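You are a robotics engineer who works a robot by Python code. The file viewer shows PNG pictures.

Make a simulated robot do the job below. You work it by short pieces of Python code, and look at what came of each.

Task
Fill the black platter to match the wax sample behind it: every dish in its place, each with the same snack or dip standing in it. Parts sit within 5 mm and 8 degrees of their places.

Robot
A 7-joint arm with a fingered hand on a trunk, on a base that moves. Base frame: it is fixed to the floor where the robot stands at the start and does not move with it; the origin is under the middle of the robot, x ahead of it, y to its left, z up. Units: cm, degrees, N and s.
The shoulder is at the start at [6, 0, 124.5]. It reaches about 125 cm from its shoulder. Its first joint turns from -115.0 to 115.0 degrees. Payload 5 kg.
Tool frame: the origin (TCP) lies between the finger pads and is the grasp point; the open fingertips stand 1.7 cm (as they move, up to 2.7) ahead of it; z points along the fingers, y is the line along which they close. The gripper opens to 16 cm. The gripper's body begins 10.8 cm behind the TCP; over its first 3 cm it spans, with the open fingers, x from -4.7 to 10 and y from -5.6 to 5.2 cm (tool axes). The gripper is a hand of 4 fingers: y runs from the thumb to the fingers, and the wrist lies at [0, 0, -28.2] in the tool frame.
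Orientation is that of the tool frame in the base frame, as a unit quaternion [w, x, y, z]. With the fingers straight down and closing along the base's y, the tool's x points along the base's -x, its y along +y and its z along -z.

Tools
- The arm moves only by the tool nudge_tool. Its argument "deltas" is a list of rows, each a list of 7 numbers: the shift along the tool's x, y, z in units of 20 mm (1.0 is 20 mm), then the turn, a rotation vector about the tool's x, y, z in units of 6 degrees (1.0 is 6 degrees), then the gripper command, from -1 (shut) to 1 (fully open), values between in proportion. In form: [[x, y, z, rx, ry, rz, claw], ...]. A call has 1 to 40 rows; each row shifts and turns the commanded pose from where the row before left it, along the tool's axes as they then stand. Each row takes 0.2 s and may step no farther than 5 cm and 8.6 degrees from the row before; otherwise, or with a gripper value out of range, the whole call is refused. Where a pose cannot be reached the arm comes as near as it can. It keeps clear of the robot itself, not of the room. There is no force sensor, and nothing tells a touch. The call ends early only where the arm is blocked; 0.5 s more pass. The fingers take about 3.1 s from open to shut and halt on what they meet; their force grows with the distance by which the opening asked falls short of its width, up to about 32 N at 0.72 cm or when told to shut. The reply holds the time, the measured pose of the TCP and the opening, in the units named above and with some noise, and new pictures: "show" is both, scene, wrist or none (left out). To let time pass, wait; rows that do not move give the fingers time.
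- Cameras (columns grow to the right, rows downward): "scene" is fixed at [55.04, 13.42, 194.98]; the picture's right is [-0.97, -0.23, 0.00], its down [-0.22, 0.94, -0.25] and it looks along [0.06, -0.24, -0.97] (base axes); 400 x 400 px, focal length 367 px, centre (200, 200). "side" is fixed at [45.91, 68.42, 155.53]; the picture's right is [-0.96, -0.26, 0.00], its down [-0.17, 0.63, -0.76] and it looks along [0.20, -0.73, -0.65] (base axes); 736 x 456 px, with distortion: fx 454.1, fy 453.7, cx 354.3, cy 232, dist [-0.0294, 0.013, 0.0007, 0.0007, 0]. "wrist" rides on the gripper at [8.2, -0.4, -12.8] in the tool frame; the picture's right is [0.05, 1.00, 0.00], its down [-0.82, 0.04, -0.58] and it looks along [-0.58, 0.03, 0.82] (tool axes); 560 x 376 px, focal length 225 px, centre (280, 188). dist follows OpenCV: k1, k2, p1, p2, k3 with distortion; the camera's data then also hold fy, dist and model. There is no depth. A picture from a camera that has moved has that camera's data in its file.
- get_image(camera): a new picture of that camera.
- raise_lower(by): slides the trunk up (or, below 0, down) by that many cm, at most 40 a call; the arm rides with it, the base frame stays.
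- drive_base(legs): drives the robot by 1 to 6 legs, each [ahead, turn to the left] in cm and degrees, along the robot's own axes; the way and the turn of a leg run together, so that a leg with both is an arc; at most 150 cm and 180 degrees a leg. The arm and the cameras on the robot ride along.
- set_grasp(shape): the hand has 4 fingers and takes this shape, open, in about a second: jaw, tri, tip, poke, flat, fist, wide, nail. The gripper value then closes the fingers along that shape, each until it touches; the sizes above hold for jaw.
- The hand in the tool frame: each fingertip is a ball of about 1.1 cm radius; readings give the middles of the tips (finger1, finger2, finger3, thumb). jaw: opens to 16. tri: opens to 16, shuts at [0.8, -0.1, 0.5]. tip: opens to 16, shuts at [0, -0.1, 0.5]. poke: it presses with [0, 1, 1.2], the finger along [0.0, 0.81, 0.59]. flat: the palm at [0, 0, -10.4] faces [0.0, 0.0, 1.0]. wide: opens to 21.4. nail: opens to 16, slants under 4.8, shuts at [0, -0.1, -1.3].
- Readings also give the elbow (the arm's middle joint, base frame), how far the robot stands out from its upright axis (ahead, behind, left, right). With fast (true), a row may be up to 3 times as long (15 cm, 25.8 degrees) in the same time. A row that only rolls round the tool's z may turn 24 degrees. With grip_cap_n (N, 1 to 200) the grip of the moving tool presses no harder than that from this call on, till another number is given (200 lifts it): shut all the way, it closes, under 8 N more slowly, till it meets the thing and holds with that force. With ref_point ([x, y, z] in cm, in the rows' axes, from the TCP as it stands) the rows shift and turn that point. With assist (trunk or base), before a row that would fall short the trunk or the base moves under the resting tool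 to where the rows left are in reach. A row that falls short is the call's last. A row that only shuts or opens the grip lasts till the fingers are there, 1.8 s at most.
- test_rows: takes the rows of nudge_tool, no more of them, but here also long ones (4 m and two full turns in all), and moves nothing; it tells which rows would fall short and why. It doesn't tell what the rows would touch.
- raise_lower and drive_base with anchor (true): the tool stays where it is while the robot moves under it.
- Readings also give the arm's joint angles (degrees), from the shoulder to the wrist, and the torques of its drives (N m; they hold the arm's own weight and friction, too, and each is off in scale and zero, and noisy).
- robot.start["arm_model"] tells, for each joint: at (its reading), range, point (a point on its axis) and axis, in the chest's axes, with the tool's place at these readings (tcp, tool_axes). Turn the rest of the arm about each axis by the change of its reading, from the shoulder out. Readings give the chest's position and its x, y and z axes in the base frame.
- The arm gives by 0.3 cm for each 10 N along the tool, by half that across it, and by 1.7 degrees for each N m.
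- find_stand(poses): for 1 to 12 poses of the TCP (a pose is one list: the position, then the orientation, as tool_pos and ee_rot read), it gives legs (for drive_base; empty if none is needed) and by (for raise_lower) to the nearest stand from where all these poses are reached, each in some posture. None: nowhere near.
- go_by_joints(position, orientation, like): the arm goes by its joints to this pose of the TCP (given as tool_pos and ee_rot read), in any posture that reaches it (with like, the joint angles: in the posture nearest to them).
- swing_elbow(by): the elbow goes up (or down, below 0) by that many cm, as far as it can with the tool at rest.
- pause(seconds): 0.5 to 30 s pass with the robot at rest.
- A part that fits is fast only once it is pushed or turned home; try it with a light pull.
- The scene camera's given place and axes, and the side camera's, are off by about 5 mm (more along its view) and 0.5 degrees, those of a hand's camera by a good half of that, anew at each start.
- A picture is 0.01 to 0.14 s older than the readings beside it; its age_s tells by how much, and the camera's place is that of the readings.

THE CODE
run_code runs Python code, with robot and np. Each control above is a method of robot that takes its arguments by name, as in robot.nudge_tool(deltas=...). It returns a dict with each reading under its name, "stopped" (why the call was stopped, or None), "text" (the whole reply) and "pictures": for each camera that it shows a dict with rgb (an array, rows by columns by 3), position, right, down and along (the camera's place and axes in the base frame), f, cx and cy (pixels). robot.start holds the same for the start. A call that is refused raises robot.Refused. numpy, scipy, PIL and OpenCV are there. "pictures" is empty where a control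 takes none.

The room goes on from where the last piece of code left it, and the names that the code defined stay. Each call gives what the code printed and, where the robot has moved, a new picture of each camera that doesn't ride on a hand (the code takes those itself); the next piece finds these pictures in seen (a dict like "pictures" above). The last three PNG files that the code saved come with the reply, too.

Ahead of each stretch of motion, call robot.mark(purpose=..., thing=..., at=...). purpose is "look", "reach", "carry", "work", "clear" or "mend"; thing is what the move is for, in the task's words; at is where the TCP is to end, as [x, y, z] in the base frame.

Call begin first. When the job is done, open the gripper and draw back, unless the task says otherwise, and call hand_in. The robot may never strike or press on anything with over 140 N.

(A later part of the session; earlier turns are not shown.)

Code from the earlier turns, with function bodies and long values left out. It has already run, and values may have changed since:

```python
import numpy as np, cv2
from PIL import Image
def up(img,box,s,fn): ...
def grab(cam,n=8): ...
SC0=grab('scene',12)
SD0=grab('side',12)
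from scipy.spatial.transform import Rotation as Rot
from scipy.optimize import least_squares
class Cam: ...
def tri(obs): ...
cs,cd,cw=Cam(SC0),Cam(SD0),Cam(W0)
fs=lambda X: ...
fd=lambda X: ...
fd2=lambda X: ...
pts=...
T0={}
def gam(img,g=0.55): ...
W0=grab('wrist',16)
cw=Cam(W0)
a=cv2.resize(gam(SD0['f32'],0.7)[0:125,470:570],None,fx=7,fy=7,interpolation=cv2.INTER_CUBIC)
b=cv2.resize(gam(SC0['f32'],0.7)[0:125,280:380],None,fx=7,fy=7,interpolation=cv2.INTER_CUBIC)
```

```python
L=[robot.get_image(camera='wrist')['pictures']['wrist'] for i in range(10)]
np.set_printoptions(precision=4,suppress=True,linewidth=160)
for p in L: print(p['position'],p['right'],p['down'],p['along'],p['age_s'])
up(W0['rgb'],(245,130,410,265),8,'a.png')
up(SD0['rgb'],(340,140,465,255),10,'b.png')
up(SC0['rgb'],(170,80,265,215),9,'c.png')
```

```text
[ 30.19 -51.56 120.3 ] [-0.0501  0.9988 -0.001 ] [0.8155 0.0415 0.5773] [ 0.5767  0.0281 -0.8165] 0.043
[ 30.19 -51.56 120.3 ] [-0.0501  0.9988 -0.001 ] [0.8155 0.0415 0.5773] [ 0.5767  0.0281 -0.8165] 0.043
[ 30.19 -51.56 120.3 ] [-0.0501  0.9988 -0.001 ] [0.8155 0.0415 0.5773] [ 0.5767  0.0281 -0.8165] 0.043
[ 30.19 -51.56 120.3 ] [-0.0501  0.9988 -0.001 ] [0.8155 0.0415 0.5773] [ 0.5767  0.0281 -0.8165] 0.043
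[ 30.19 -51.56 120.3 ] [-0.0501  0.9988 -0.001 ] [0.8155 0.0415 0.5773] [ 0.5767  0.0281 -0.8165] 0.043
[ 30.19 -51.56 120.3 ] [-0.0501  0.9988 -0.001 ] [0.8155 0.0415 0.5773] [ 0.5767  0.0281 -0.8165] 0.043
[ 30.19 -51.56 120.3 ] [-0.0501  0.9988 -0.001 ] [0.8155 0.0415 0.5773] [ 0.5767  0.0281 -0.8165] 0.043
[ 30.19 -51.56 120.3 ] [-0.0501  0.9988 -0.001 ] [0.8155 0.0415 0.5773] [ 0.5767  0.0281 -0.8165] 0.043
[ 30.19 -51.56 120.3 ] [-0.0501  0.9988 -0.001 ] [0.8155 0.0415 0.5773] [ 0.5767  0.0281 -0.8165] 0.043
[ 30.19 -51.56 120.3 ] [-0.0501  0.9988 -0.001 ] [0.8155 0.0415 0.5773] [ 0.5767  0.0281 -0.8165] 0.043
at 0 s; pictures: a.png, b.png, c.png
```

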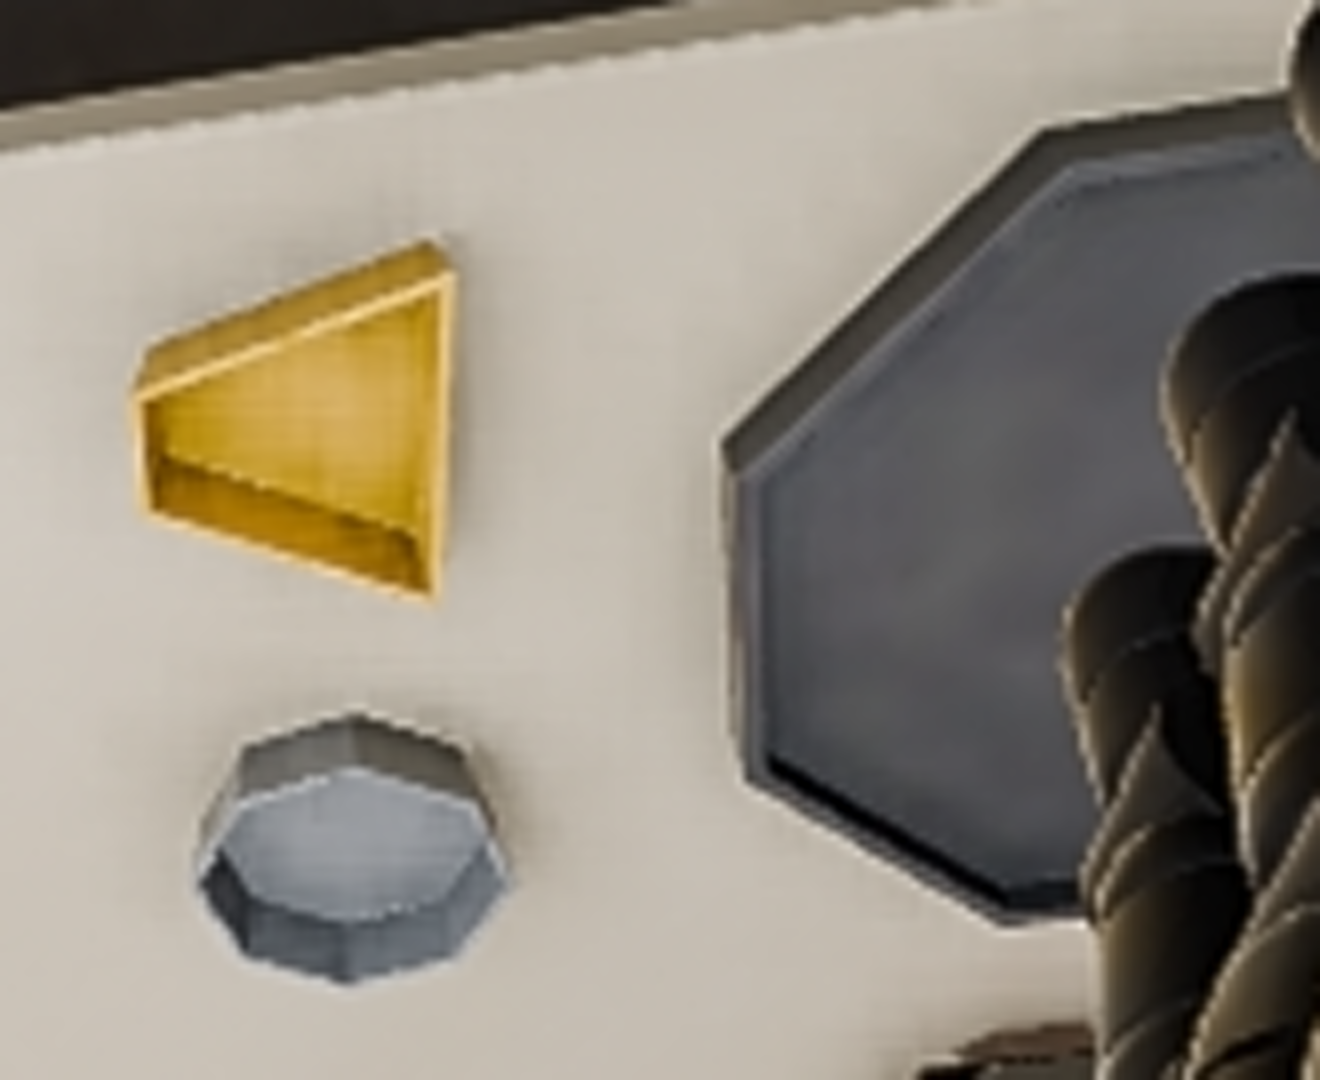

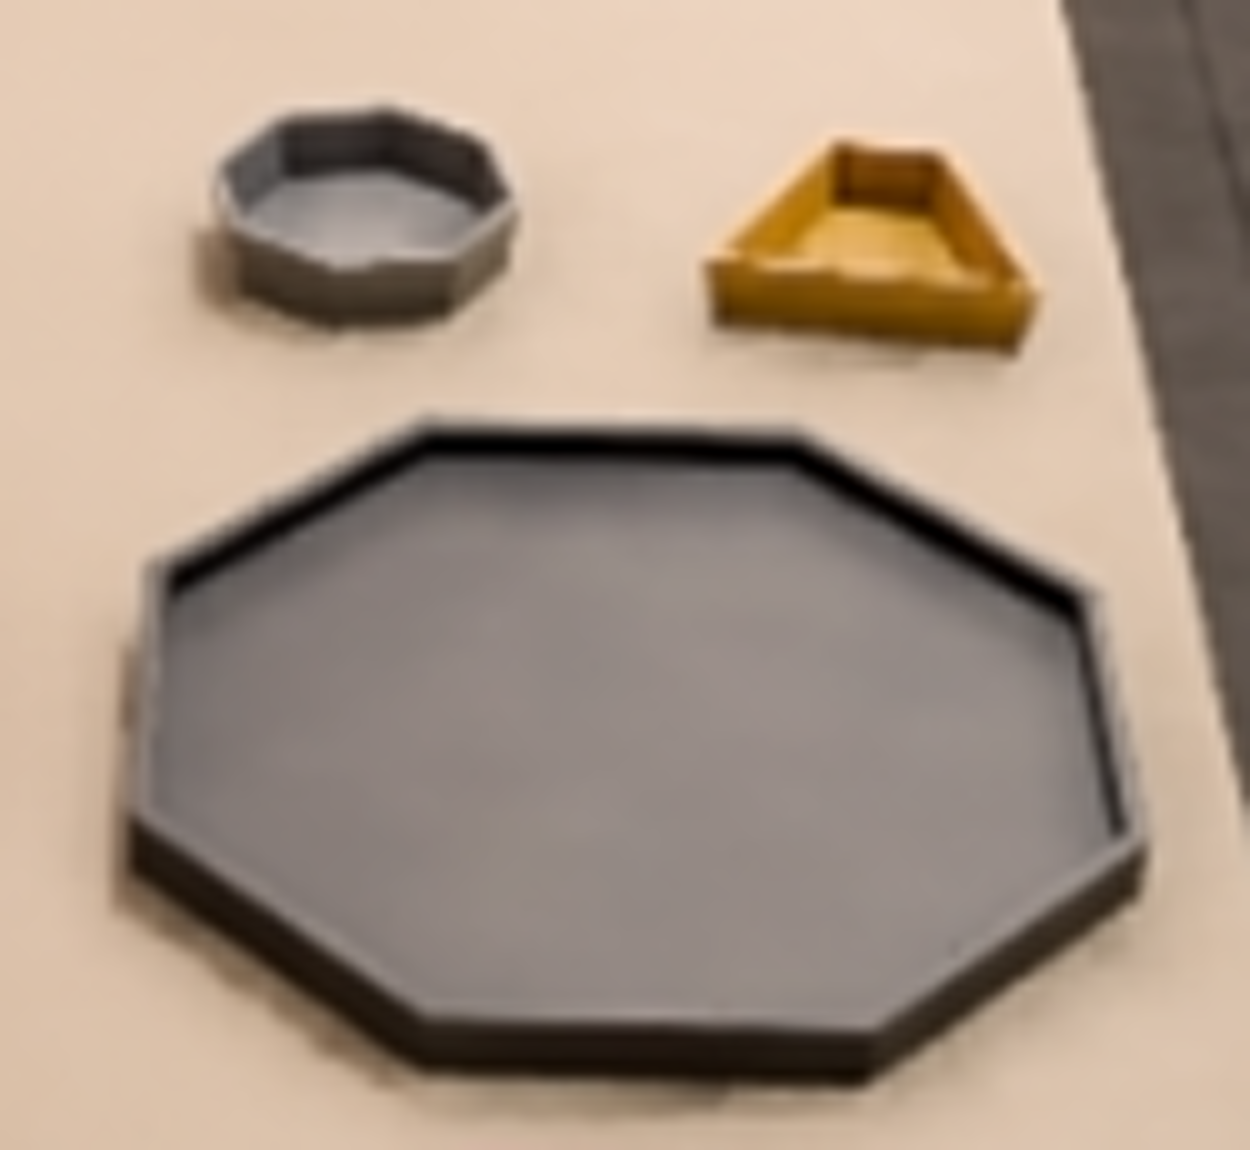

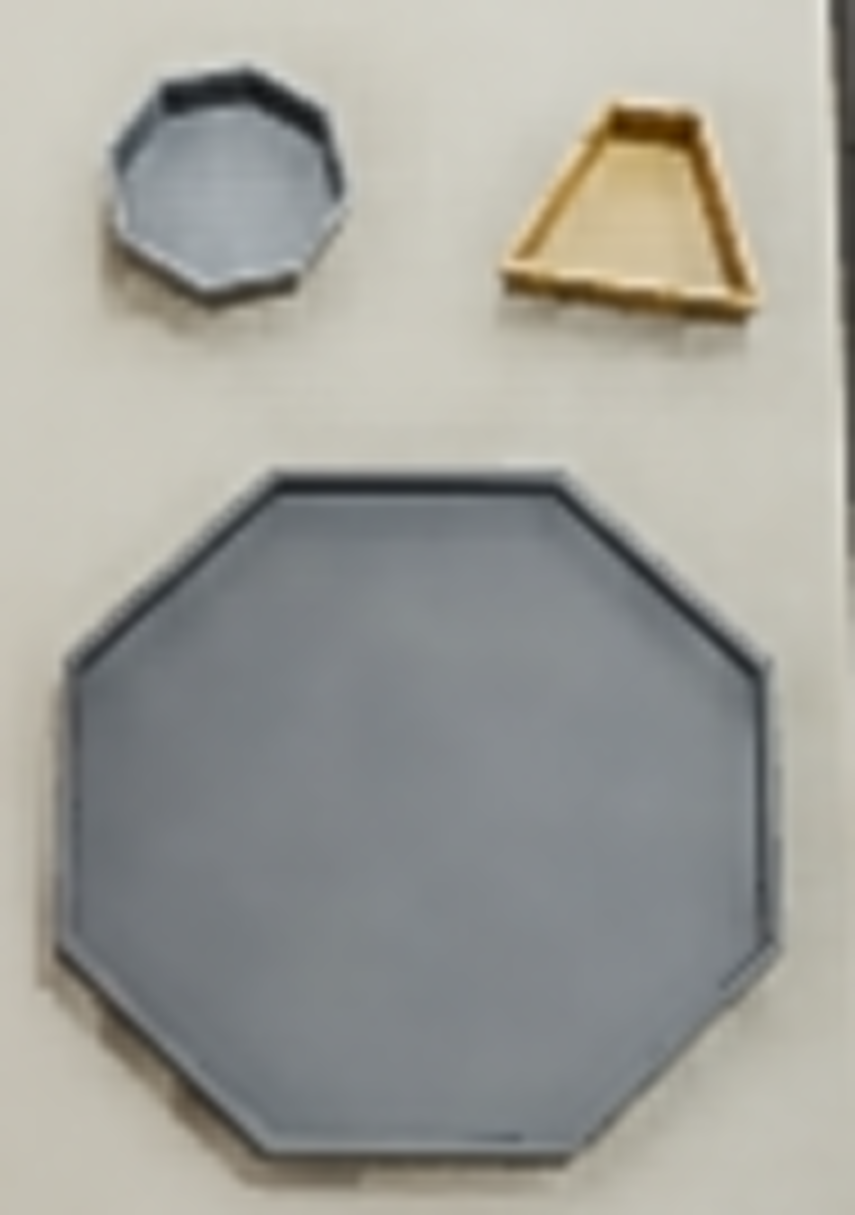

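```python
T22=np.tan(np.pi/8)
G={'scene':np.zeros(6),'side':np.zeros(6),'wrist':np.zeros(6),'zt':np.array([81.3]),
   'wd':np.array([4.9,7.6,T22]),'dd':np.array([0.3,2.5,0.3]),'cd':np.array([4.2]),'pd':np.array([12.9,0.5,1.6,0.6])}
INST={}  # name -> (type, base)
def Rz(a): a=np.radians(a); return np.array([[np.cos(a),-np.sin(a),0],[np.sin(a),np.cos(a),0],[0,0,1.]])
def octa(a): an=np.radians(22.5+45*np.arange(8)); return a/np.cos(np.pi/8)*np.c_[np.cos(an),np.sin(an)]
def shape(ty,G):
    if ty=='plat': A,t,h,f=G['pd']; return octa(A),octa(A-t),h,f
    t,h,f=G['dd']
    if ty=='ctr': return octa(G['cd'][0]),octa(G['cd'][0]-t),h,f
    w,D,k=G['wd']; c=np.sqrt(1+k*k)
    o=np.array([[0,-w],[0,w],[-D,w-k*D],[-D,-(w-k*D)]])
    w0=w-k*t-t*c; w1=w-k*(D-t)-t*c
    return o,np.array([[-t,-w0],[-t,w0],[-D+t,w1],[-D+t,-w1]]),h,f
def pose(nm,G):
    ty,base=INST[nm]; q=G[nm]
    z=q[3]+(0 if base=='free' else G['zt'][0])+(G['pd'][3] if base=='plat' else 0)
    R=Rz(q[2])
    if q[4] or q[5]: R=R@Rot.from_rotvec(np.radians([q[4],q[5],0])).as_matrix()
    return R,np.array([q[0],q[1],z])
def verts(nm,G):
    o,i,h,f=shape(INST[nm][0],G); n=len(o)
    V=np.vstack([np.c_[o,np.full(n,h)],np.c_[i,np.full(n,h)],np.c_[o,np.zeros(n)],np.c_[i,np.full(n,f)]])
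    R,p=pose(nm,G); return V@R.T+p
def edges(n):
    E=[]
    for r in range(4):
        for k in range(n): E.append((r*n+k,r*n+(k+1)%n,r))
    for k in range(n): E.append((k,2*n+k,4)); E.append((n+k,3*n+k,5))
    return E
def solids(nm,G):
    o,i,h,f=shape(INST[nm][0],G); n=len(o); R,p=pose(nm,G); out=[]
    def prism(P,z0,z1):
        N=[];d=[]; c=P.mean(0)
        for k in range(len(P)):
            e=P[(k+1)%len(P)]-P[k]; m=np.array([e[1],-e[0]]); m/=np.linalg.norm(m)
            if m@(c-P[k])>0: m=-m
            N.append([m[0],m[1],0]); d.append(m@P[k])
        N+=[[0,0,1],[0,0,-1]]; d+=[z1,-z0]; N=np.array(N)@R.T
        return N,np.array(d)+N@p
    for k in range(n): out.append(prism(np.array([o[k],o[(k+1)%n],i[(k+1)%n],i[k]]),0,h))
    out.append(prism(o,0,f)); return out
def hidden(P,c,sol,eps=0.012):
    D=c-P; hid=np.zeros(len(P),bool)
    for N,d in sol:
        a=P@N.T-(d-eps); b=D@N.T
        with np.errstate(divide='ignore',invalid='ignore'): t=-a/b
        t0=np.where(b<0,t,-1e9).max(1); t1=np.where(b>0,t,1e9).min(1)
        hid|=(np.maximum(t0,0)<np.minimum(t1,1))
    return hid
def vcam(v,G):
    c=v['cam'].copy(); d=G[v['kind']]
    if 'jit' in v: d=d+G[v['jit']]
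    c.p=v['cam'].p+v['cam'].R.T@d[:3]; c.R=Rot.from_rotvec(np.radians(d[3:6])).as_matrix()@v['cam'].R; return c
def samp(img,uv):
    return cv2.remap(img,(uv[...,0]-0.5).astype(np.float32),(uv[...,1]-0.5).astype(np.float32),cv2.INTER_CUBIC,borderMode=cv2.BORDER_REPLICATE)
def vis_samples(v,G,nm,sol,step=3.0,rings=None):
    c=vcam(v,G); V=verts(nm,G); E=edges(len(V)//4); ia=[];ib=[];la=[];rg=[]
    dep=(V-c.p)@c.R[2]; U=c.proj(V)
    for a,b,r in E:
        if rings is not None and r not in rings: continue
        if dep[a]<2 or dep[b]<2: continue
        Lp=np.linalg.norm(U[a]-U[b])
        if Lp<5: continue
        m=min(2.0/Lp+0.03,0.4); n=int(min(max(Lp*(1-2*m)/step,1),60))+1
        l=np.linspace(m,1-m,n); ia+=[a]*n; ib+=[b]*n; la+=list(l); rg+=[r]*n
    if not ia: return None
    ia,ib,la,rg=map(np.array,(ia,ib,la,rg)); P=V[ia]+(V[ib]-V[ia])*la[:,None]
    uv=c.proj(P); H,W=c.img.shape[:2]
    ok=(uv[:,0]>4)&(uv[:,0]<W-4)&(uv[:,1]>4)&(uv[:,1]<H-4)
    if v.get('mask') is not None:
        ok&=~v['mask'][np.clip(uv[:,1].astype(int),0,H-1),np.clip(uv[:,0].astype(int),0,W-1)]
    ok[ok]&=~hidden(P[ok],c.p,sol)
    t=c.proj(P+(V[ib]-V[ia])*0.01)-uv; t/=np.linalg.norm(t,axis=1,keepdims=True)
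    return ia[ok],ib[ok],la[ok],rg[ok],uv[ok],t[ok]
def measure(v,G,r=2.5,thr=5.,names=None,rings=None):
    sol=sum([solids(n,G) for n in v['inst']],[]); img=v['cam'].img; out={}
    allS={nm:vis_samples(v,G,nm,sol) for nm in v['inst']}
    for nm in (names or v['inst']):
        s=allS.get(nm)
        if s is None or len(s[0])==0: continue
        ia,ib,la,rg,uv,t=s; n=np.c_[-t[:,1],t[:,0]]; o=np.arange(-r-1,r+1.01,0.25)
        pr=np.mean([samp(img,uv[:,None]+n[:,None]*o[None,:,None]+t[:,None]*k) for k in(-1,0,1)],0)
        g=np.linalg.norm(pr[:,4:]-pr[:,:-4],axis=2)/np.sqrt(3); oo=o[2:-2]
        pk=(g[:,1:-1]>=g[:,:-2])&(g[:,1:-1]>g[:,2:]); sc=np.where(pk,g[:,1:-1]*np.exp(-0.5*(oo[1:-1]/(0.6*r))**2),0)
        j=sc.argmax(1)+1; k=np.arange(len(j)); g0,gm,gp=g[k,j],g[k,j-1],g[k,j+1]
        off=oo[j]+0.25*np.clip(0.5*(gm-gp)/(gm-2*g0+gp-1e-6),-1,1)
        ok=(sc.max(1)>0)&(g0>thr)&(np.abs(off)<r)
        if rings is not None: ok&=np.isin(rg,rings)
        if ok.sum(): out[nm]=dict(ia=ia[ok],ib=ib[ok],la=la[ok],rg=rg[ok],q=(uv+n*off[:,None])[ok],n=n[ok],w=np.clip(g0[ok]/20,0.3,1))
    return out
def resid(v,G,M,cache):
    c=vcam(v,G); R=[]
    for nm,m in M.items():
        if nm not in cache: cache[nm]=verts(nm,G)
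        V=cache[nm]; P=V[m['ia']]+(V[m['ib']]-V[m['ia']])*m['la'][:,None]
        R.append(((c.proj(P)-m['q'])*m['n']).sum(1)*m['w']*v.get('w',1.))
    return np.concatenate(R) if R else np.zeros(0)
def fit(views,free,rs=(3,2,1.5),names=None,rings=None,verbose=True,extra=None,thr=5.):
    # free: list of (name, idx, sigma or None, prior mean or None)
    F=[(f[0],i,f[2] if len(f)>2 else None,(f[3] if len(f)>3 else G[f[0]][i])) for f in free for i in f[1]]
    for r in rs:
        Ms=[measure(v,G,r,names=[n for n in v['inst'] if names is None or n in names] or ['-'],rings=rings,thr=thr) for v in views]
        def fun(x):
            H={k:a.copy() for k,a in G.items()}
            for (n,i,s,m),y in zip(F,x): H[n][i]=y
            cache={}; e=np.concatenate([resid(v,H,M,cache) for v,M in zip(views,Ms)])
            k=max(0.35,0.2*r); e=np.sign(e)*k*np.sqrt(np.log1p((e/k)**2))
            pr=[(y-m)/s for (n,i,s,m),y in zip(F,x) if s]
            return np.r_[e,pr,extra(H) if extra else []]
        sol=least_squares(fun,[G[n][i] for n,i,s,m in F],diff_step=None,max_nfev=25,x_scale='jac')
        for (n,i,s,m),y in zip(F,sol.x): G[n][i]=y
    if verbose:
        for v,M in zip(views,Ms):
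            e=resid(v,G,M,{}); print(v['name'],len(e),'med|e| %.2f'%(np.median(np.abs(e)) if len(e) else 0),end='; ')
        print()
    try: sd=np.sqrt(np.diag(np.linalg.inv(sol.jac.T@sol.jac)))
    except Exception: sd=np.zeros(len(F))
    return {(n,i):s for (n,i,_,_),s in zip(F,sd)}
def overlay(v,box=None,s=3,fn='a.png',g=0.8,names=None,ret=False):
    img=v['cam'].img; H,W=img.shape[:2]; x0,y0,x1,y1=box or (0,0,W,H)
    im=cv2.resize(gam(img,g)[y0:y1,x0:x1],None,fx=s,fy=s,interpolation=cv2.INTER_CUBIC).copy()
    sol=sum([solids(n,G) for n in v['inst']],[])
    for nm in (names or v['inst']):
        S_=vis_samples(v,G,nm,sol,step=2.0)
        if S_ is None: continue
        for u,r in zip(S_[4],S_[3]):
            col=[(255,0,0),(0,255,0),(0,120,255),(255,0,255),(0,255,255),(255,255,0)][r]
            cv2.circle(im,(int(((u[0]-x0)*s-0.5)*16),int(((u[1]-y0)*s-0.5)*16)),16,col,-1,cv2.LINE_AA,4)
    if ret: return im
    Image.fromarray(im).save(fn)
def addinst(nm,ty,base,q): INST[nm]=(ty,base); G[nm]=np.array(list(q)+[0.]*(6-len(q)),float)
WN=['yellow','teal','orange','blue','white','red','green','pink']
for k in WN:
    P=T0[k][:,:2]; m=(P[0]+P[1])/2; d=m-(P[2]+P[3])/2; e=P[1]-P[0]; n=np.array([e[1],-e[0]]); n*=np.sign(n@d)
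    addinst(k,'wedge','table',[m[0],m[1],np.degrees(np.arctan2(n[1],n[0]))])
addinst('plat','plat','table',[*T0['plat'][:,:2].mean(0),12.])
Pc=cs.atz(np.array([[170+230/9,80+181/9],[170+250/9,80+66/9]]),83.8); print(Pc)
addinst('ctr','ctr','table',[Pc[0,0],Pc[0,1],np.degrees(np.arctan2(*(Pc[1]-Pc[0])[1::-1]))+22.5+135])
mk=np.zeros((376,560),np.uint8); cv2.fillPoly(mk,[np.array([(400,115),(560,115),(560,376),(355,376),(374,200),(386,160)])],1)
V_sc=dict(name='scene0',cam=cs,kind='scene',inst=WN+['plat','ctr'],w=0.6)
V_sd=dict(name='side0',cam=cd,kind='side',inst=WN+['plat','ctr'],w=0.6)
V_w0=dict(name='w0',cam=cw,kind='wrist',inst=['yellow','ctr','plat'],mask=mk>0)
overlay(V_w0,(245,130,410,265),7,'a.png'); overlay(V_sc,(50,70,280,370),4,'b.png'); overlay(V_sd,(150,130,510,430),4,'c.png')
print({k:G[k] for k in INST})
```

```text
[[ 70.6435 -47.2866  83.8   ]
 [ 71.0063 -52.1202  83.8   ]]
{'yellow': array([ 55.1858, -46.3221,  96.1002,   0.    ,   0.    ,   0.    ]), 'teal': array([ 87.5295,  30.3416, -50.9923,   0.    ,   0.    ,   0.    ]), 'orange': array([77.0332,  3.4645, 31.1418,  0.    ,  0.    ,  0.    ]), 'blue': array([41.9699, 22.9191, 28.4067,  0.    ,  0.    ,  0.    ]), 'white': array([ 92.9289,  -0.2602, -78.3571,   0.    ,   0.    ,   0.    ]), 'red': array([ 43.9301,   5.1801, -75.8503,   0.    ,   0.    ,   0.    ]), 'green': array([ 89.5201,  15.3209, -80.7799,   0.    ,   0.    ,   0.    ]), 'pink': array([ 51.8515,  -2.8541, 165.9782,   0.    ,   0.    ,   0.    ]), 'plat': array([ 58.4728, -25.3767,  12.    ,   0.    ,   0.    ,   0.    ]), 'ctr': array([ 70.6435, -47.2866,  71.7929,   0.    ,   0.    ,   0.    ])}
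at 0 s; pictures: a.png, b.png, c.png
```

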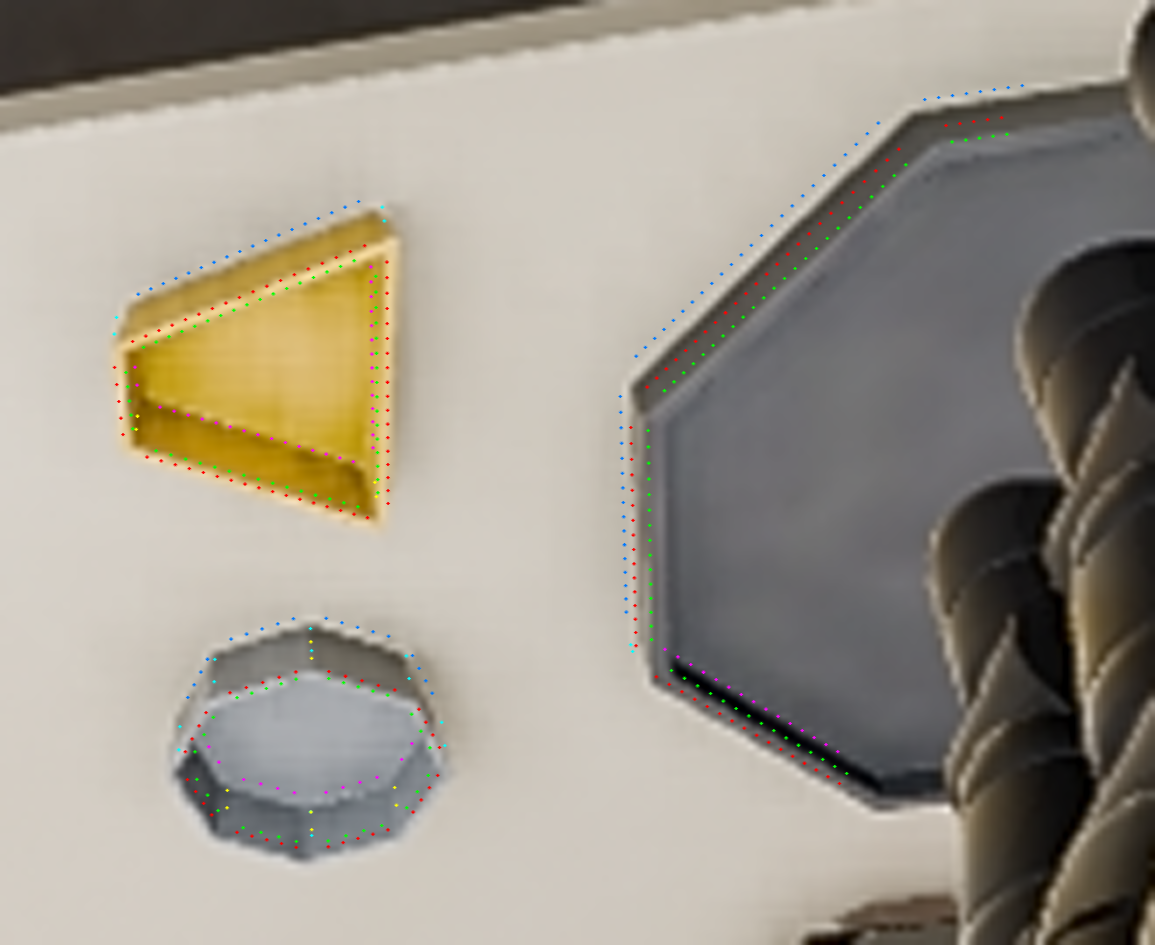

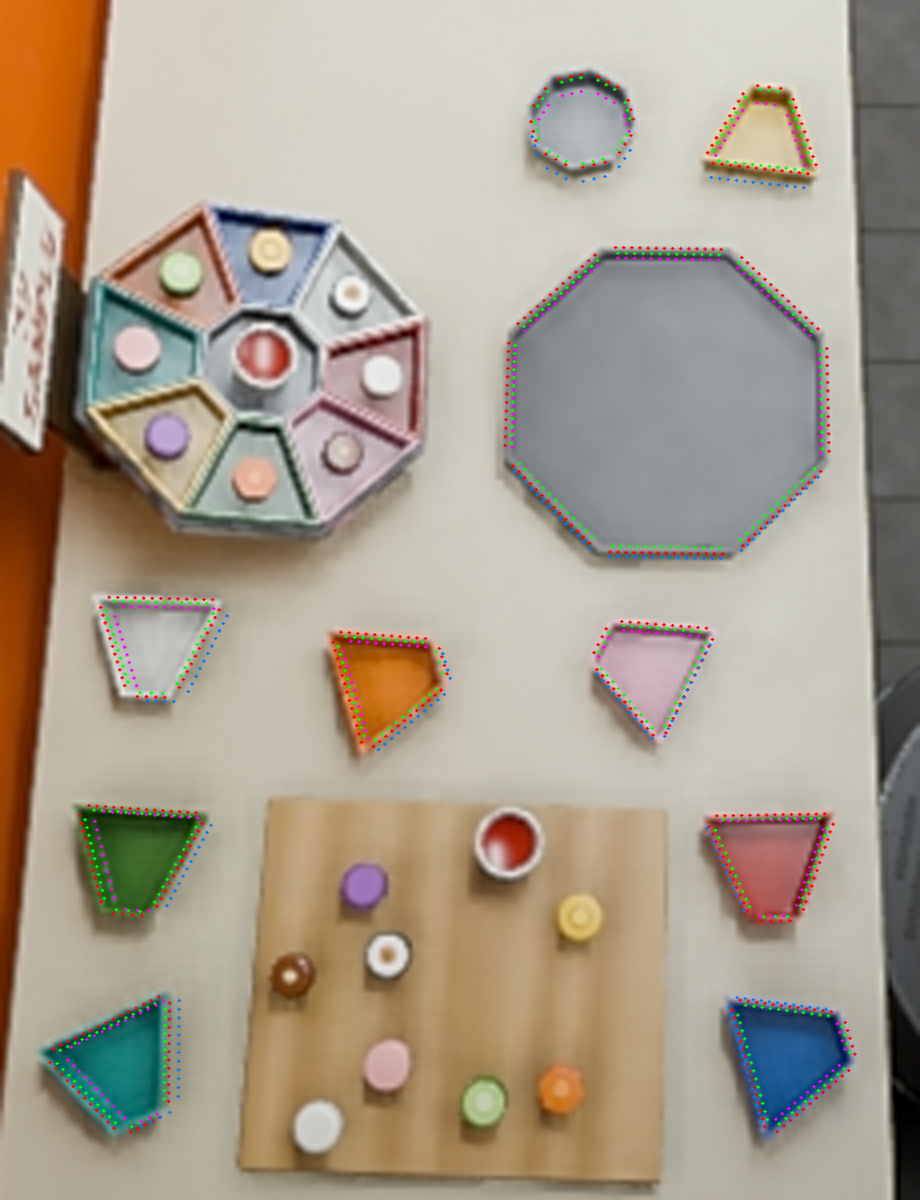

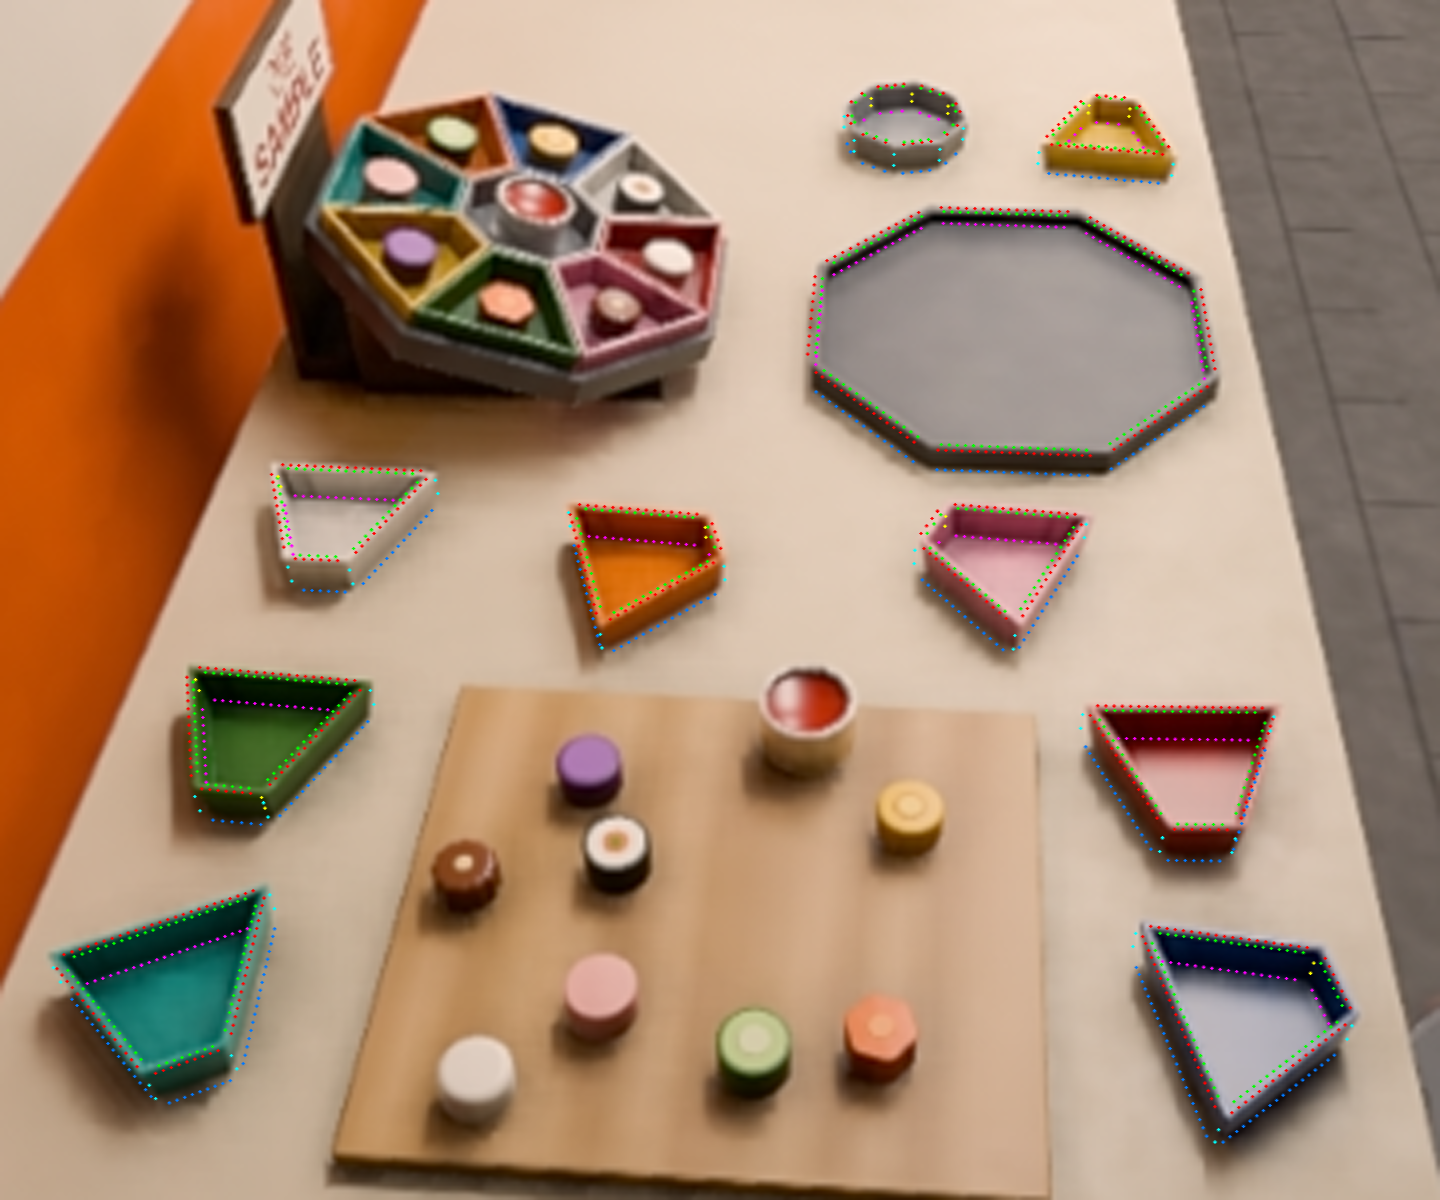

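```python
G['tp']=np.array([0.2,0.2,0.0,0.0])  # dish outer, dish inner, platter outer, platter inner taper
def poly(ty,G,s):
    if ty=='plat': return octa(G['pd'][0]-s)
    if ty=='ctr': return octa(G['cd'][0]-s)
    w,D,k=G['wd']; c=np.sqrt(1+k*k); w0=w-k*s-s*c; w1=w-k*(D-s)-s*c
    return np.array([[-s,-w0],[-s,w0],[-D+s,w1],[-D+s,-w1]])
def lverts(ty,G):
    if ty=='plat': t,h,f=G['pd'][1:]; a,b=G['tp'][2:]
    else: t,h,f=G['dd']; a,b=G['tp'][:2]
    return np.vstack([np.c_[P,np.full(len(P),z)] for P,z in((poly(ty,G,0),h),(poly(ty,G,t),h),(poly(ty,G,a),0),(poly(ty,G,t+b),f))])
def verts(nm,G):
    R,p=pose(nm,G); return lverts(INST[nm][0],G)@R.T+p
from scipy.spatial import ConvexHull
def hullp(P):
    e=np.unique(np.round(ConvexHull(P).equations,6),axis=0); return e[:,:3],-e[:,3]
def solids(nm,G):
    V=verts(nm,G); n=len(V)//4; out=[]
    for k in range(n):
        j=(k+1)%n; out.append(hullp(V[[k,j,n+k,n+j,2*n+k,2*n+j,3*n+k,3*n+j]]))
    out.append(hullp(V[2*n:])); return out
G['zt'][0]=81.5; G['dd'][1]=2.3; G['pd'][:]=[12.85,0.5,1.5,0.6]
camfree=[('scene',[0,1,2],0.5,0),('scene',[3,4,5],0.5,0),('side',[0,1,2],0.5,0),('side',[3,4,5],0.5,0),('wrist',[0,1,2],0.3,0),('wrist',[3,4,5],0.3,0)]
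camfree=[(n,i,s*0.5,m) for n,i,s,m in camfree]
pf=[(k,[0,1,2]) for k in WN+['plat','ctr']]
VS=[V_sc,V_sd,V_w0]
import time; t=time.time()
G['wrist'][3:]=[-0.3,0.3,0]
fit(VS,camfree+pf+[('zt',[0])],rs=(3,2.5,2))
sd=fit(VS,camfree+pf+[('zt',[0]),('wd',[0,1]),('dd',[0,1,2],0.3),('cd',[0]),('pd',[0,1,2,3],0.5),('tp',[0,1,2,3],0.3)],rs=(2,1.5,1.2,1.0))
np.set_printoptions(precision=2,suppress=True,linewidth=160)
for k in G: print(k,G[k])
print(time.time()-t, sd[('zt',0)])
overlay(V_w0,(245,130,410,265),7,'a.png'); overlay(V_sc,(50,70,280,370),4,'b.png'); overlay(V_sd,(150,130,510,430),4,'c.png')
```

```text
scene0 889 med|e| 0.28; side0 1172 med|e| 0.22; w0 327 med|e| 0.34; 
scene0 945 med|e| 0.12; side0 1260 med|e| 0.10; w0 374 med|e| 0.17; 
scene [ 0.09 -0.04 -0.08 -0.01 -0.19  0.1 ]
side [-0.04 -0.05  0.01 -0.14 -0.06  0.  ]
wrist [ 0.02 -0.01  0.04 -0.05 -0.04 -0.02]
zt [81.9]
wd [4.82 7.38 0.41]
dd [0.   2.28 0.03]
cd [4.33]
pd [12.62  0.04  1.5   0.61]
yellow [ 54.89 -46.24  94.13   0.     0.     0.  ]
teal [ 87.4   30.3  -52.18   0.     0.     0.  ]
orange [76.83  3.59 30.95  0.    0.    0.  ]
blue [41.79 22.84 28.9   0.    0.    0.  ]
white [ 92.61   0.07 -79.3    0.     0.     0.  ]
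red [ 43.82   5.23 -74.62   0.     0.     0.  ]
green [ 89.13  15.36 -80.58   0.     0.     0.  ]
pink [ 51.54  -2.82 165.62   0.     0.     0.  ]
plat [ 58.23 -25.19  12.62   0.     0.     0.  ]
ctr [ 70.43 -47.4   70.7    0.     0.     0.  ]
tp [ 0.17  0.18 -0.2   0.2 ]
36.50395941734314 0.24636244420657658
at 0 s; pictures: a.png, b.png, c.png
```

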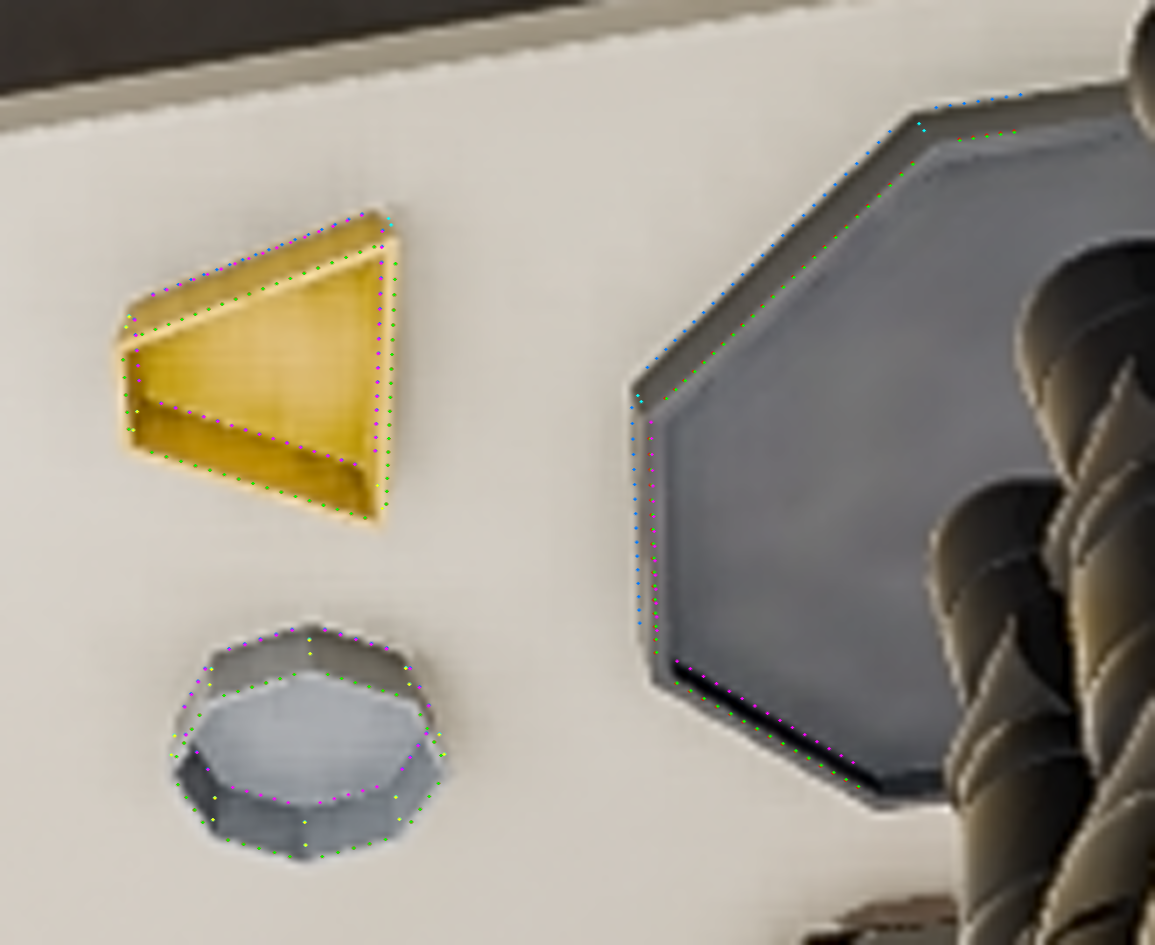

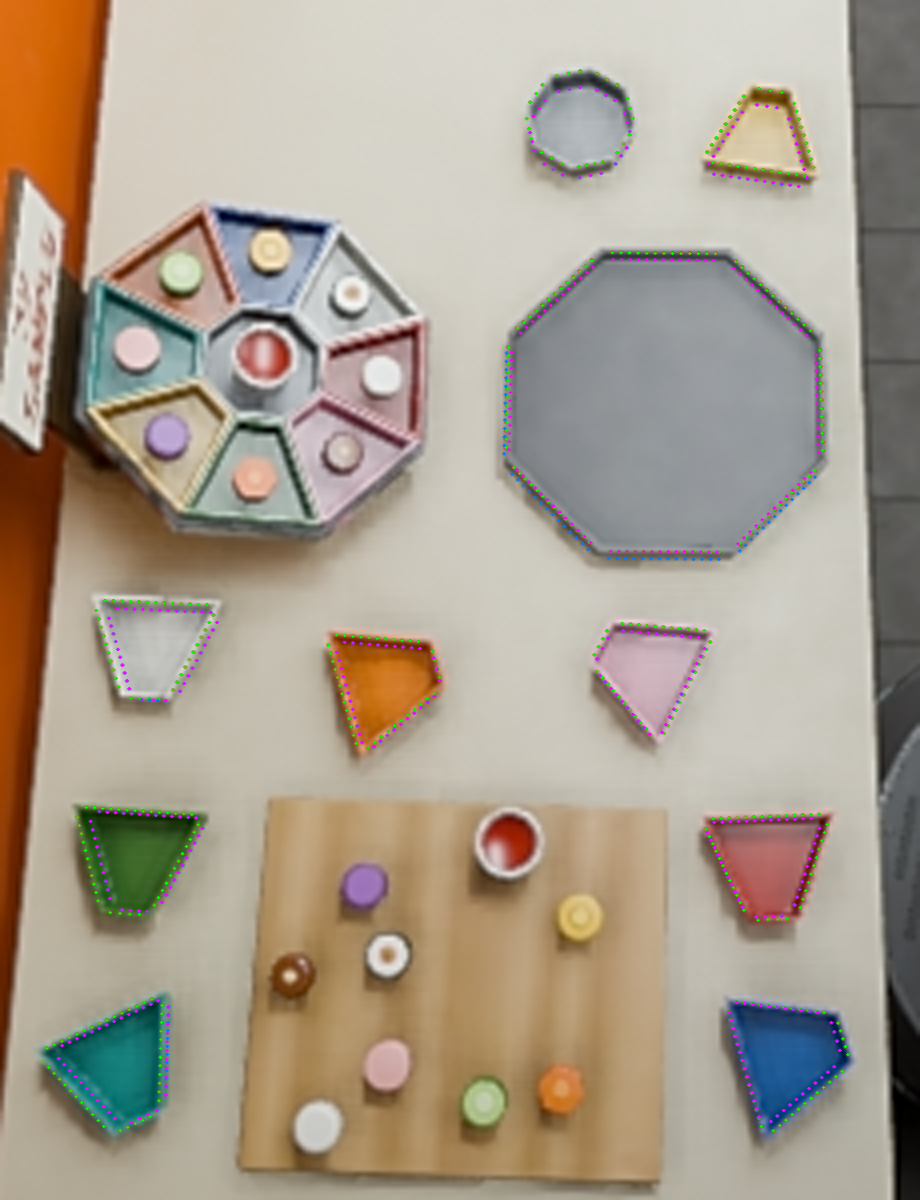

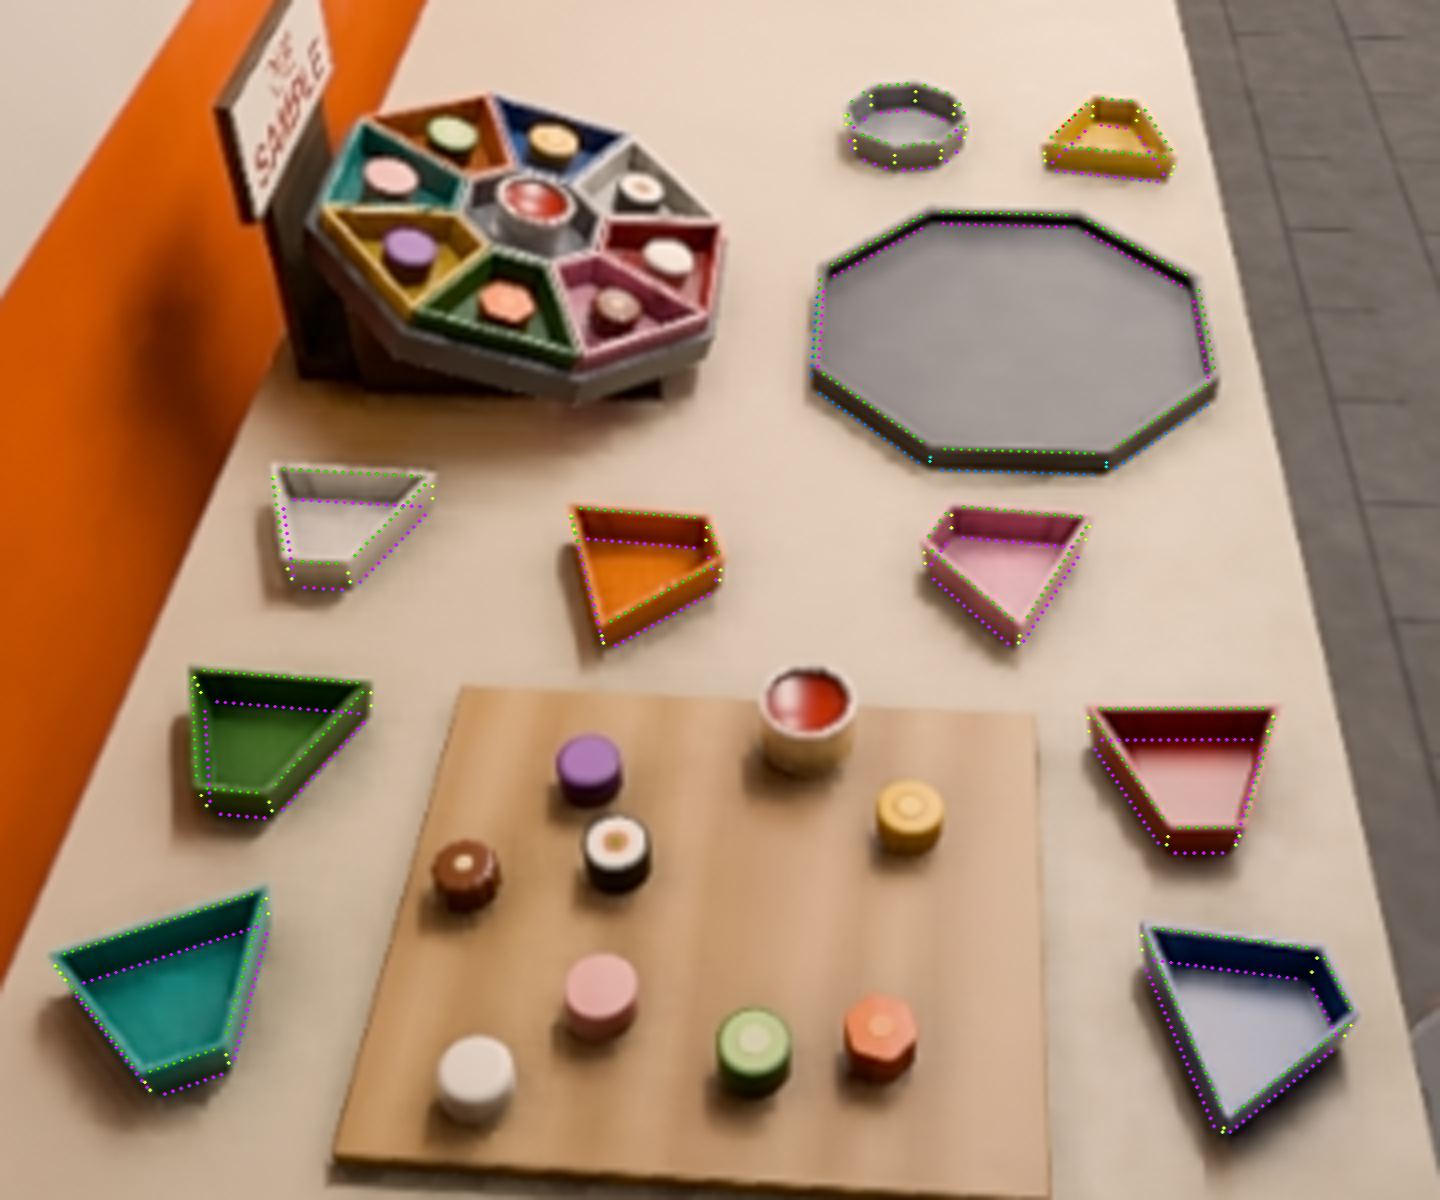

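```python
def Ryaw(a,tx=0.,ty=0.):
    a=np.radians(a); R=np.array([[-np.sin(a),np.cos(a),0],[np.cos(a),np.sin(a),0],[0,0,-1.]])
    return R@Rot.from_rotvec(np.radians([tx,ty,0])).as_matrix()
def q2R(q): return Rot.from_quat([q[1],q[2],q[3],q[0]]).as_matrix()
def R2a(R): return np.degrees(np.arctan2(R[1,1]-R[0,0],R[0,1]+R[1,0]))
CMD=dict(p=np.array([38.38,-51.04,107.5]),a=90.,t=np.zeros(2),w=16.)
gv=lambda w: float(np.clip(w/8-1,-1,1))
def sstep(x): x=np.clip(x,0,1); return x*x*(3-2*x)
def plan(wps,a=None,t=None,w=None,rad=5.,turn=(0,0),wat=(0,0),vmax=4.4,acc=1.3,slow=None,slow0=None,start=None):
    c=start or CMD; P=[np.array(c['p'],float)]+[np.array(x,float) for x in wps]
    a1=c['a'] if a is None else a; t1=c['t'] if t is None else np.array(t,float); w1=c['w'] if w is None else w
    D=[P[0]]
    def line(A,B):
        n=max(int(np.linalg.norm(B-A)/0.05),2); D.extend(A+(B-A)*u for u in np.linspace(0,1,n+1)[1:])
    for k in range(1,len(P)-1):
        u,v=P[k]-P[k-1],P[k+1]-P[k]; lu,lv=np.linalg.norm(u),np.linalg.norm(v)
        r=rad[k-1] if np.ndim(rad) else rad
        ru,rv=(r if np.ndim(r) else (r,r))
        A=P[k]-u/lu*min(ru,lu*(0.999 if k==1 else 0.499)); B=P[k]+v/lv*min(rv,lv*(0.999 if k==len(P)-2 else 0.499))
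        line(D[-1],A); D.extend((1-x)**2*A+2*x*(1-x)*P[k]+x*x*B for x in np.linspace(0,1,120)[1:])
    line(D[-1],P[-1]); D=np.array(D)
    s=np.r_[0,np.cumsum(np.linalg.norm(np.diff(D,axis=0),axis=1)+1e-7)]; Lp=s[-1]
    f=(s-turn[0])/max(Lp-turn[0]-turn[1],1e-9); f=0.5*sstep(f)+0.5*np.clip(f,0,1)
    A=c['a']+(a1-c['a'])*f; T=c['t']+(t1-c['t'])*f[:,None]
    Wd=c['w']+(w1-c['w'])*np.clip((s-wat[0])/max(Lp-wat[0]-wat[1],1e-9),0,1)
    dp=np.diff(s); dth=np.sqrt(np.diff(A)**2+(np.diff(T,axis=0)**2).sum(1)); ds=np.sqrt(dp**2+(0.4*dth)**2)
    vl=np.full(len(dp),vmax)
    if slow: vl[Lp-s[1:]<slow[0]]=slow[1]
    if slow0: vl[s[1:]<slow0[0]]=slow0[1]
    v=np.minimum(vl*ds/dp,8.2*ds/np.maximum(dth,1e-9)); v=np.r_[0.25,np.minimum(v[:-1],v[1:]),0.15]
    for i in range(1,len(v)): v[i]=min(v[i],np.sqrt(v[i-1]**2+2*acc*ds[i-1]))
    for i in range(len(v)-2,-1,-1): v[i]=min(v[i],np.sqrt(v[i+1]**2+2*acc*ds[i]))
    tt=np.r_[0,np.cumsum(2*ds/(v[1:]+v[:-1]))]; n=max(int(np.ceil(tt[-1])),1); ts=np.linspace(0,tt[-1],n+1)[1:]
    I=lambda y:np.interp(ts,tt,y)
    pp=np.c_[I(D[:,0]),I(D[:,1]),I(D[:,2])]; aa=I(A); t2=np.c_[I(T[:,0]),I(T[:,1])]; ww=I(Wd)
    return [dict(p=pp[i],a=aa[i],t=t2[i],w=ww[i]) for i in range(n)]
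def torows(seq,start=None):
    c=start or CMD; rows=[]
    for s in seq:
        R0,R1=Ryaw(c['a'],*c['t']),Ryaw(s['a'],*s['t'])
        rows.append([*map(float,R0.T@(s['p']-c['p'])/2),*map(float,np.degrees(Rot.from_matrix(R0.T@R1).as_rotvec())/6),gv(s['w'])]); c=s
    return rows
LOG=[]
def report(r):
    global LAST; LAST=r; LOG.append({k:v for k,v in r.items() if k!='pictures'}); R=q2R(r['ee_rot'])
    e=np.degrees(Rot.from_matrix(Ryaw(CMD['a'],*CMD['t']).T@R).as_rotvec())
    print('t',r['time_s'],'stop',r['stopped'],'pos',r['tool_pos'],'cmd',CMD['p'],'a %.1f'%CMD['a'],'rot err',e,'w',r['gripper_width'])
    print('   tips',r['fingertips'],'\n   q',r['joint angles'],'elbow',r['elbow'],'tq',r['joint torques'])
def run(seq,**kw):
    global CMD
    rows=torows(seq); assert len(rows)<=40,len(rows)
    r=robot.nudge_tool(deltas=rows,**kw); CMD=dict(seq[-1]); report(r)
    if r['stopped']: print(r['text']); raise RuntimeError('stopped')
    return r
def hold(w,n=1,start=None): c=dict(start or CMD); c['w']=w; return [dict(c) for i in range(n)]
seq=plan([[62,-48.2,101],[70.4,-47.4,92]],a=70.7,w=12.,rad=8)
print(len(seq)); print(robot.test_rows(deltas=torows(seq))['text'])
robot.mark(purpose='reach',thing='grey centre dish',at=[70.4,-47.4,83.6])
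r=run(seq); print(r['text'])
W1=grab('wrist',10); print(W1['position'],W1['right'],W1['down'],W1['along'])
V_w1=dict(name='w1',cam=Cam(W1),kind='wrist',inst=['ctr','yellow','plat'])
up(gam(W1['f32'],0.8),(0,0,560,376),2.5,'a.png')
```

```text
12
every row is in reach
fingertips at the last pose, as now bent (base frame): [[70.5, -37.9, 91.3], [73.4, -38.9, 91.3], [76.2, -39.9, 91.3], [67.4, -56.1, 91.6]]
t 3.1 stop None pos [70.47, -47.45, 91.91] cmd [ 70.4 -47.4  92. ] a 70.7 rot err [0.   0.   0.04] w 11.94
   tips [[3.0, 6.96, 0.55], [0.05, 6.96, 0.59], [-2.99, 7.02, 0.55], [-0.07, -7.36, 0.5]] 
   q [48.9, 57.9, 21.0, 77.9, -23.9, 48.6, -91.7] elbow [36.34, -32.2, 147.7] tq [-4.86, -47.74, 8.42, -14.27, -0.48, -0.23, 0.33]
time_s: 3.1
tool_pos: [70.47, -47.45, 91.91]
ee_rot: [0.0, 0.168, 0.986, 0.0]
gripper_width: 11.94
shape: jaw
fingertips: [[3.0, 6.96, 0.55], [0.05, 6.96, 0.59], [-2.99, 7.02, 0.55], [-0.07, -7.36, 0.5]]
joint angles: [48.9, 57.9, 21.0, 77.9, -23.9, 48.6, -91.7]
joint torques: [-4.86, -47.74, 8.42, -14.27, -0.48, -0.23, 0.33]
elbow: [36.34, -32.2, 147.7]
joints allow a turn about the tool's z of: [310.0, -100.0]
trunk travel left (down, up): [-60.0, 39.0]
robot x, y, heading: [-0.02, -0.57, 0.4]
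stands out: [77.6, 31.0, 35.0, 57.1]
chest position: [-0.09, -0.04, 124.37]
chest axes: [[1.0, 0.0001, -0.0002], [-0.0001, 1.0, 0.0003], [0.0002, -0.0003, 1.0]]
[ 62.56 -45.15 104.61] [ 0.28  0.96 -0.  ] [ 0.78 -0.23  0.58] [ 0.55 -0.16 -0.82]
at 3 s; pictures: scene, side, a.png
```

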